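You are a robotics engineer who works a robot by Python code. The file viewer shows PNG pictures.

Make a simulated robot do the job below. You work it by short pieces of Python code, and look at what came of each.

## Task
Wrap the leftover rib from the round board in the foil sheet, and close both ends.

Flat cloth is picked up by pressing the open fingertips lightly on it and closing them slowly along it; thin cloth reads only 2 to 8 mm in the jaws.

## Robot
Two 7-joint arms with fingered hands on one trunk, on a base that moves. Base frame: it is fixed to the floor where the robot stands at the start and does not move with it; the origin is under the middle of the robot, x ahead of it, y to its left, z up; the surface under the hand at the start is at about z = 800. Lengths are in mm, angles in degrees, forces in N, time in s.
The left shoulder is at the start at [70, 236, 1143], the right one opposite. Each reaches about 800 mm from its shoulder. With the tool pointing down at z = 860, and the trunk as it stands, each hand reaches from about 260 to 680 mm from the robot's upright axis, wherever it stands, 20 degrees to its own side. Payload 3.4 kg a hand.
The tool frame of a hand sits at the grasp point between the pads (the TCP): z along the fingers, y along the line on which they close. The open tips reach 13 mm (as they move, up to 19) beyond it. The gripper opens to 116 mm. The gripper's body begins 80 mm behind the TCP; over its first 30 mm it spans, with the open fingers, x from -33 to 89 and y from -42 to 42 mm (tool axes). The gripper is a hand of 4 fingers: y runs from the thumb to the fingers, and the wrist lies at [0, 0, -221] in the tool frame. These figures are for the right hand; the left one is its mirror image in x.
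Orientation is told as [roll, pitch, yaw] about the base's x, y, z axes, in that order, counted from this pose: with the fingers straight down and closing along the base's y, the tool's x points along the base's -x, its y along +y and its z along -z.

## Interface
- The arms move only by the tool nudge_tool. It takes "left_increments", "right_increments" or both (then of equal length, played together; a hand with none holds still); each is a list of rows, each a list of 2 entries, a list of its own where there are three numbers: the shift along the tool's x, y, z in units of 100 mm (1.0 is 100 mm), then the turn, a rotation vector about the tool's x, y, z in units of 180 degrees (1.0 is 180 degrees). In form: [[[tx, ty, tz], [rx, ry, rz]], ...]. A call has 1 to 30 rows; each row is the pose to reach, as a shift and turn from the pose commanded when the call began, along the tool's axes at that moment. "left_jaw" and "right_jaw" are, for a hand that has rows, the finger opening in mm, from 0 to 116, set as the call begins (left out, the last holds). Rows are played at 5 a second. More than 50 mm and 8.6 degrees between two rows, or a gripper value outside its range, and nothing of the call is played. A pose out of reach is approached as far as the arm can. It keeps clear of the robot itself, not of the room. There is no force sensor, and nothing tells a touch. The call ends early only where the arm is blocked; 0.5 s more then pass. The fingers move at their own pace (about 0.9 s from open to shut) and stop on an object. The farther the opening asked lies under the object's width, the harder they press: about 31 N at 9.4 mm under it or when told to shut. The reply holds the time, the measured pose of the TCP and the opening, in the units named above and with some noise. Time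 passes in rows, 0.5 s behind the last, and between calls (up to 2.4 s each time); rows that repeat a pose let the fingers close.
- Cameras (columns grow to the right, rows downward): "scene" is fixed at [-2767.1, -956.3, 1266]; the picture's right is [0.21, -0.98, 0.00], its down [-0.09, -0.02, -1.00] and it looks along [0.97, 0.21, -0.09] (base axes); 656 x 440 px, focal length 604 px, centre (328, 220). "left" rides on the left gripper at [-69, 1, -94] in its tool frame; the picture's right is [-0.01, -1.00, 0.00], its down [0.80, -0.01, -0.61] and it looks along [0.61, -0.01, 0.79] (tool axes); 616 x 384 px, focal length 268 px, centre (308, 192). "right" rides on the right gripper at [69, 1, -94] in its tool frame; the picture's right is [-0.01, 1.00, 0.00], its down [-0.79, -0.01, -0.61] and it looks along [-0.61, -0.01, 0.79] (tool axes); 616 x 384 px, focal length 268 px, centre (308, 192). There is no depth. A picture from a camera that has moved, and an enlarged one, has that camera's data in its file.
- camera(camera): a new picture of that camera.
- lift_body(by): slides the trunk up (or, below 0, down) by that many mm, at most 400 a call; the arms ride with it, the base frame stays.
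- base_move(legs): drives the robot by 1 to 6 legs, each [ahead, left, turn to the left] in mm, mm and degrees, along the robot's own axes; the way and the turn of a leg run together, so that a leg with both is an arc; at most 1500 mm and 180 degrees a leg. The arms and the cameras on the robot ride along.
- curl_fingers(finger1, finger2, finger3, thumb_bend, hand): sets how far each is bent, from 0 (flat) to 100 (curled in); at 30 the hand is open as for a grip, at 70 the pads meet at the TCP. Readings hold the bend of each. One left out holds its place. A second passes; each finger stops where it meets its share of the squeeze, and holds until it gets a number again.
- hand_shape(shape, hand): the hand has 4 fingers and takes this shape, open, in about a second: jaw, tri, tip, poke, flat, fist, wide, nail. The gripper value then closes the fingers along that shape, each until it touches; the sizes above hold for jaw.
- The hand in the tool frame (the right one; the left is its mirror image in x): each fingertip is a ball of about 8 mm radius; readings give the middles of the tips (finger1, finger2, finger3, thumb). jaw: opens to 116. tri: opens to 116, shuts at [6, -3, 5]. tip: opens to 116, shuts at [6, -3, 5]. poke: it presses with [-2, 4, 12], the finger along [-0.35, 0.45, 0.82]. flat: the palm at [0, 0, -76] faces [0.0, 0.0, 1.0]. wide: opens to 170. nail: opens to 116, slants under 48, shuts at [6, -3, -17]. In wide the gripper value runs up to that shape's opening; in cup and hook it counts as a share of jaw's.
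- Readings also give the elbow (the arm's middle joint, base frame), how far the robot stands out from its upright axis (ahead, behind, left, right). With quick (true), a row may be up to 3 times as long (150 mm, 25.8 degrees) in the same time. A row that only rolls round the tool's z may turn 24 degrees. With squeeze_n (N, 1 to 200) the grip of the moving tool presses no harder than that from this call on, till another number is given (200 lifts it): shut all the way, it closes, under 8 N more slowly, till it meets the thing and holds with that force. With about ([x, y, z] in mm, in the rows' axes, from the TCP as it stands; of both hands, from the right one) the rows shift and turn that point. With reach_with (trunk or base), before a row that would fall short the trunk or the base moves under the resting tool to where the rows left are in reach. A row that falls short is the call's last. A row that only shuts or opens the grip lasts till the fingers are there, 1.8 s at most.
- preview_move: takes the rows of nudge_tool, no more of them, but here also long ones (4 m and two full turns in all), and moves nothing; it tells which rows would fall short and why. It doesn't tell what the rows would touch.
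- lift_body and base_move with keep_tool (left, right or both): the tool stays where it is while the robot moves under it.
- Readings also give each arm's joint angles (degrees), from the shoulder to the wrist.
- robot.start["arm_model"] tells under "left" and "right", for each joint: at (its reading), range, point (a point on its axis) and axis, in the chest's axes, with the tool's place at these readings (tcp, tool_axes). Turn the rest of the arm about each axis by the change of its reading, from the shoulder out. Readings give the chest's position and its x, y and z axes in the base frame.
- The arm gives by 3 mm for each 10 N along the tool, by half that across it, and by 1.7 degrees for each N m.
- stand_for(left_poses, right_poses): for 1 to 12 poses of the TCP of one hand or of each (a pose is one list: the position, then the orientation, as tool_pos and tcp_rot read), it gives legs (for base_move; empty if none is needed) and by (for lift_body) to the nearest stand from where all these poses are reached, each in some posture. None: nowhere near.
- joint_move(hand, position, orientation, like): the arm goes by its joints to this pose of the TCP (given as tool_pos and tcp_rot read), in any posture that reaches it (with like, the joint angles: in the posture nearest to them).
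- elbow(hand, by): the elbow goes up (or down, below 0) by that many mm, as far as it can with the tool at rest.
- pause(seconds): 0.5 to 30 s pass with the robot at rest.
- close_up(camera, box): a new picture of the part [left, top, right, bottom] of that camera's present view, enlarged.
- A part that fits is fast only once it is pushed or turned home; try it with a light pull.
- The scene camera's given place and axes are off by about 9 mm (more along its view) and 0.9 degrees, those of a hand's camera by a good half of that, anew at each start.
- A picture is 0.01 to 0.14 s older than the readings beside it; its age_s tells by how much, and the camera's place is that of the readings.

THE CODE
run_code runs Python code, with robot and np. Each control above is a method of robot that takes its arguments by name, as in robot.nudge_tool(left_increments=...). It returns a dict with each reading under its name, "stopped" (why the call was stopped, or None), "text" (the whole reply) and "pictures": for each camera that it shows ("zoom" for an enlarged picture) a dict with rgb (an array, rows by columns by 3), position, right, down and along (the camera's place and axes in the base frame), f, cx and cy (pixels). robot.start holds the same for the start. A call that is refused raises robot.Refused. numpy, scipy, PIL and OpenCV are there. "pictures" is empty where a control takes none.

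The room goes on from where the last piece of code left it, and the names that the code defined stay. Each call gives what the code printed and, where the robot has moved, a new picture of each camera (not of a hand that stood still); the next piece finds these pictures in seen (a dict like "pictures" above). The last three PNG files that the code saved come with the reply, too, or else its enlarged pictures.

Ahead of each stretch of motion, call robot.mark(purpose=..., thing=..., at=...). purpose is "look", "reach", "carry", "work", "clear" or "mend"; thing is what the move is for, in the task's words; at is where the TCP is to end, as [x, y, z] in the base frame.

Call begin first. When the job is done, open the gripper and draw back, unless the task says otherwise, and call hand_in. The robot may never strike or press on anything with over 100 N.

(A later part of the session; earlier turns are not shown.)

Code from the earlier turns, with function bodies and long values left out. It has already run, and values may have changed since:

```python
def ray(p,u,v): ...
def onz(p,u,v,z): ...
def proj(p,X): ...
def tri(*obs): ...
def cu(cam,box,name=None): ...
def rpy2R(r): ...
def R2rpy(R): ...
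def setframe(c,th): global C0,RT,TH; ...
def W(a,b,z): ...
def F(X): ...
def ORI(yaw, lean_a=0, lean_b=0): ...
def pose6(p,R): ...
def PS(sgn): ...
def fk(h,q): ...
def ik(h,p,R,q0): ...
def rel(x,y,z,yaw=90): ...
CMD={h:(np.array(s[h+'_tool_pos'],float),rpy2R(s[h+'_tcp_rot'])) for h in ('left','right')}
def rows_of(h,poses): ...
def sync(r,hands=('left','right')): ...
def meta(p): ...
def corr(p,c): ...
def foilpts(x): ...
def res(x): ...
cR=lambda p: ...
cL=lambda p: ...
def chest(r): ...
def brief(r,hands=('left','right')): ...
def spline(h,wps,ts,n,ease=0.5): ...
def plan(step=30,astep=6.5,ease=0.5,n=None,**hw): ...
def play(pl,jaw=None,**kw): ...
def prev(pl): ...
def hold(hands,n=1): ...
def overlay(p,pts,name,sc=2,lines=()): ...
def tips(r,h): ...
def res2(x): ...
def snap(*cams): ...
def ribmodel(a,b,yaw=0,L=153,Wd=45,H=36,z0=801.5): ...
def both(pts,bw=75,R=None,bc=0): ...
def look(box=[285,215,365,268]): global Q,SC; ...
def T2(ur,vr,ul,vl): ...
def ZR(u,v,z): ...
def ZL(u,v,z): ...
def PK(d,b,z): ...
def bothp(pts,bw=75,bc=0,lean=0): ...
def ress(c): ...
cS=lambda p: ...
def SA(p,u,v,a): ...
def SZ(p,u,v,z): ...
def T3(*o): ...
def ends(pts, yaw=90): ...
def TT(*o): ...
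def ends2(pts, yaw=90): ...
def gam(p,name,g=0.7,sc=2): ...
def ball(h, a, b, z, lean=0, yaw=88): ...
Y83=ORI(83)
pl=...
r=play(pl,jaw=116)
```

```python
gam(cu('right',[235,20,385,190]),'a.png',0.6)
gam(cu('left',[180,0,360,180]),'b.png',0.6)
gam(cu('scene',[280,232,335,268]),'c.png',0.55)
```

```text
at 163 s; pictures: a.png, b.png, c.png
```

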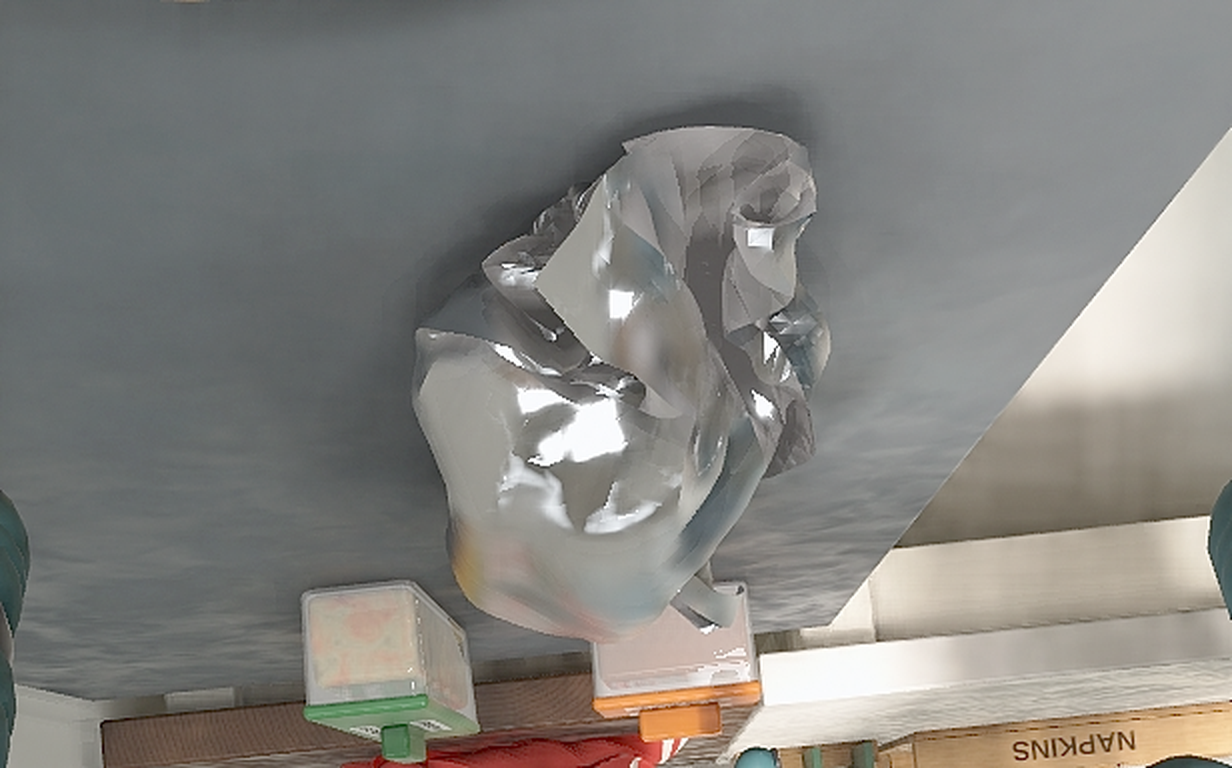

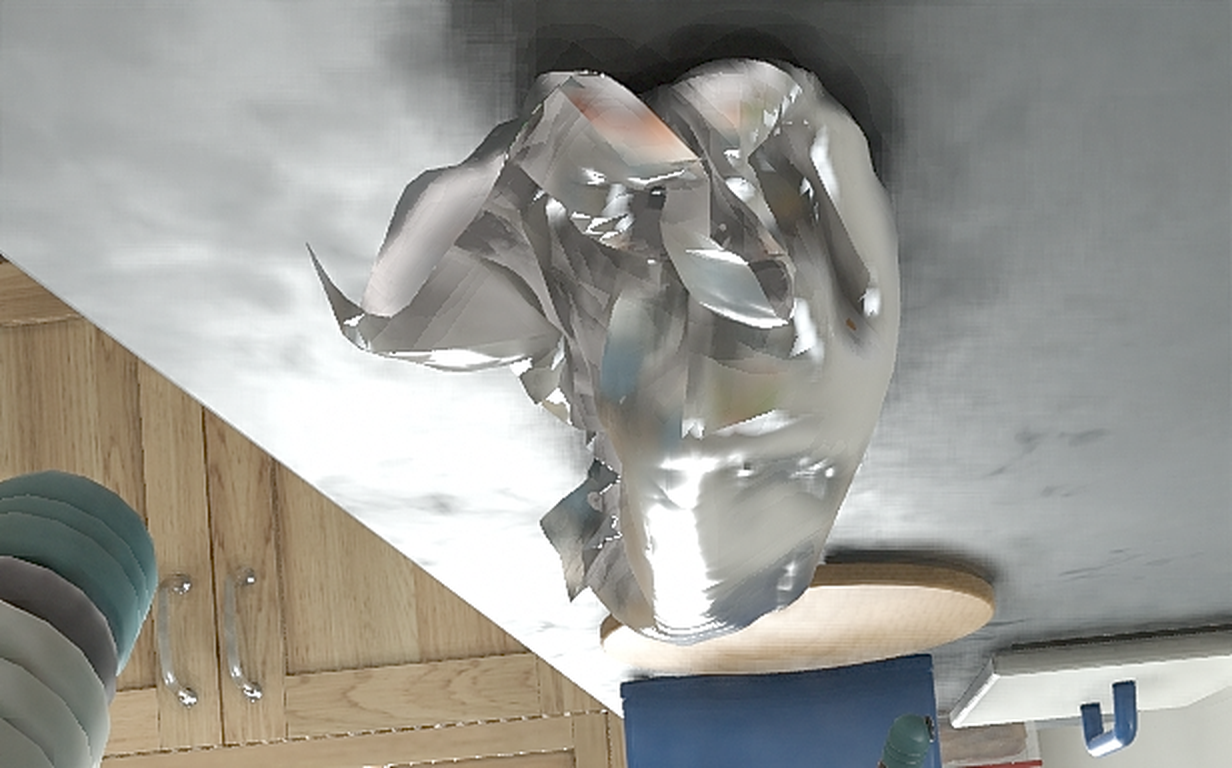

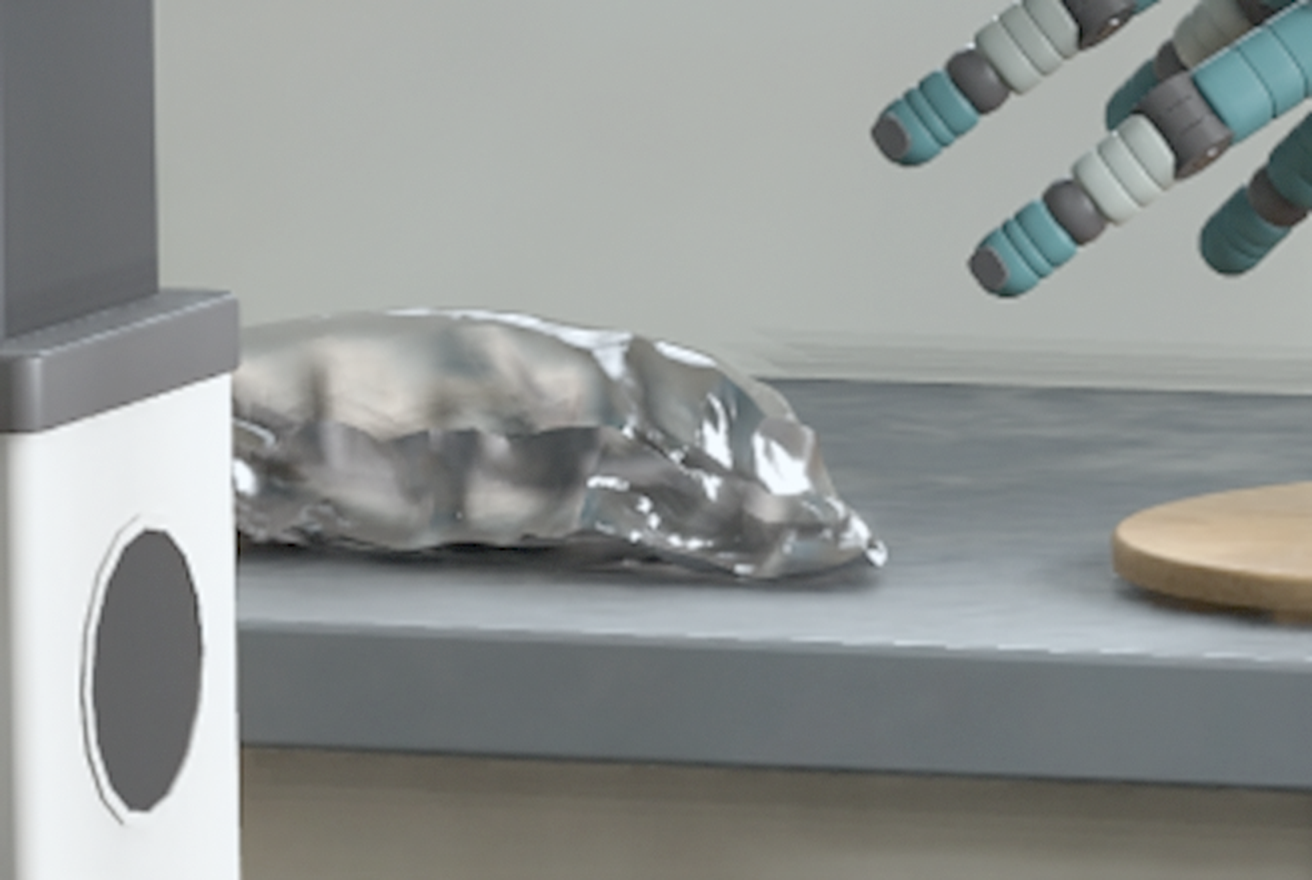

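```python
p=cu('left',[270,50,370,112])
gam(p,'a.png',0.6)
p2=cu('left',[220,10,330,90])
gam(p2,'b.png',0.5)
p3=cu('right',[270,40,370,130])
gam(p3,'c.png',0.5)
```

```text
at 163 s; pictures: a.png, b.png, c.png
```

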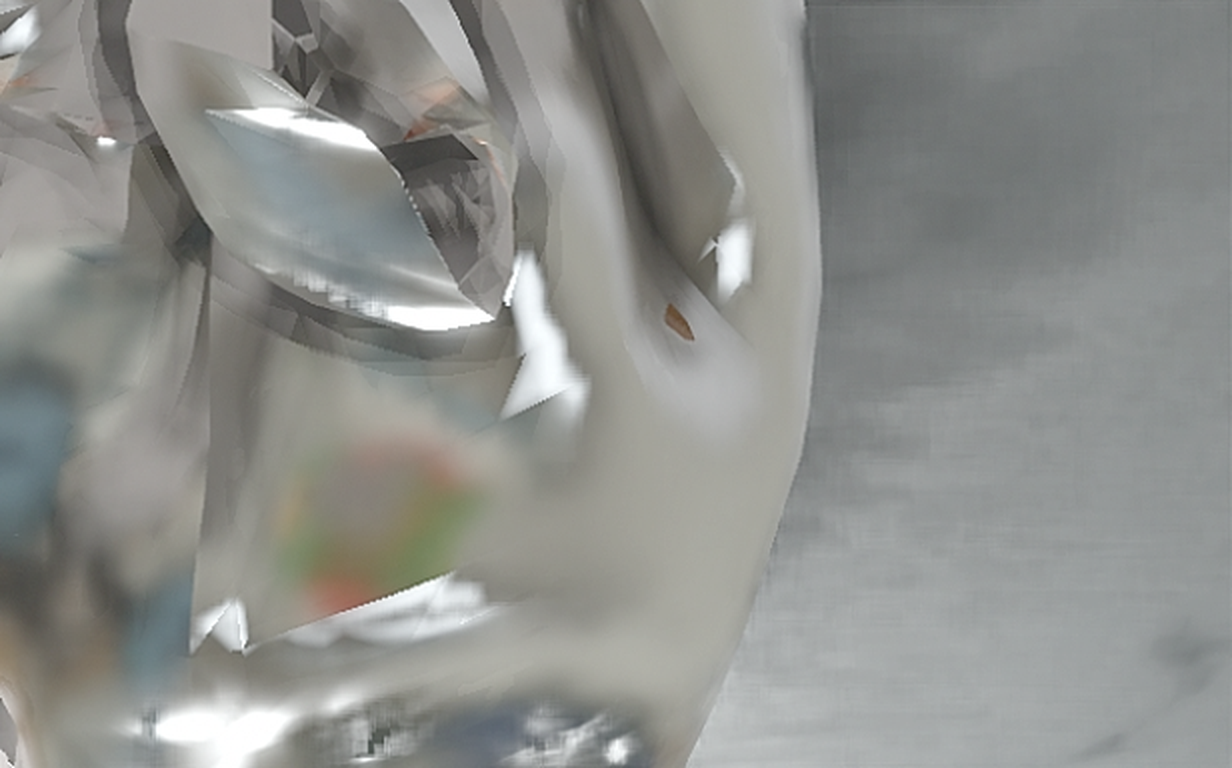

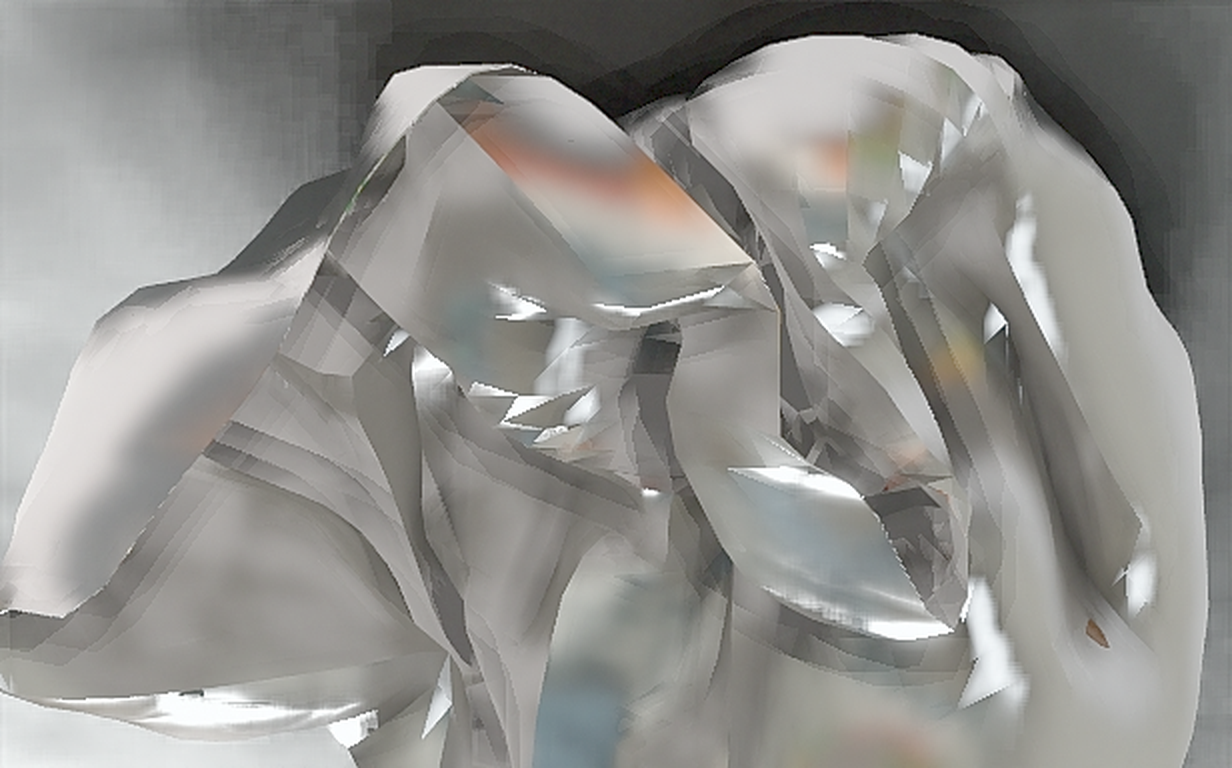

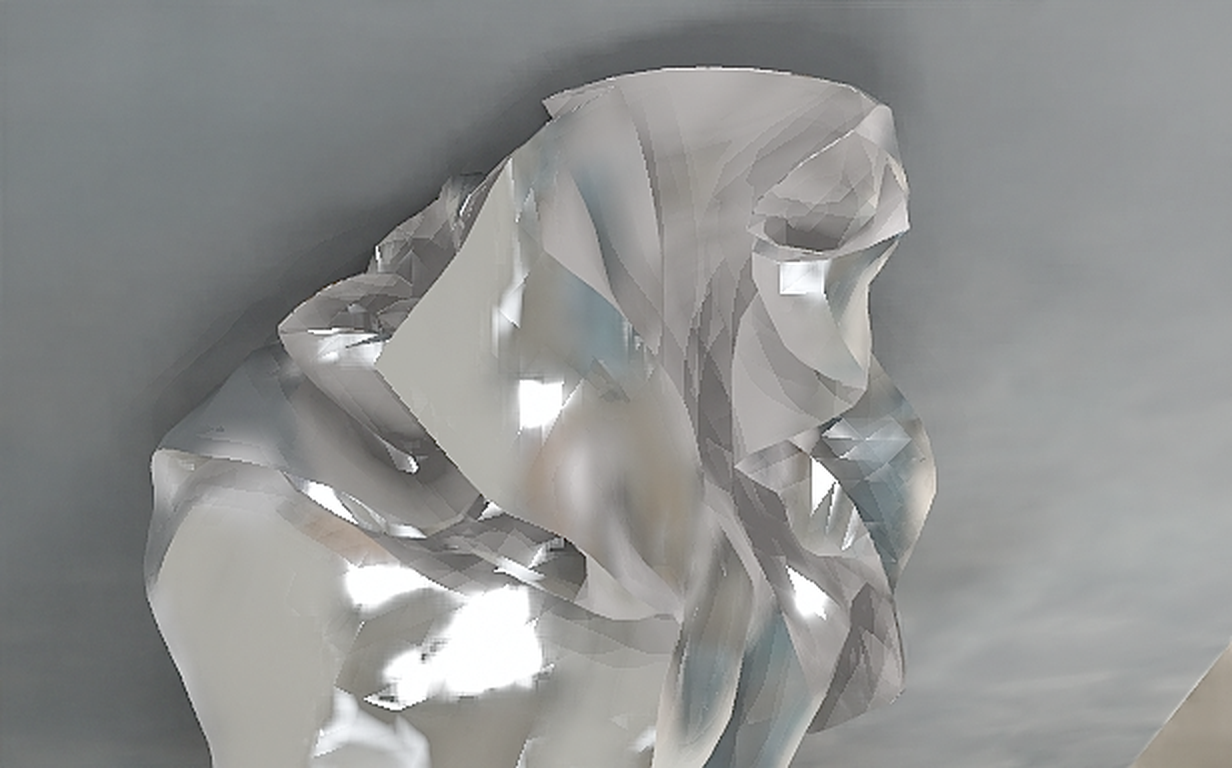

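Request:
hand_in()

```text
Handed in.
```

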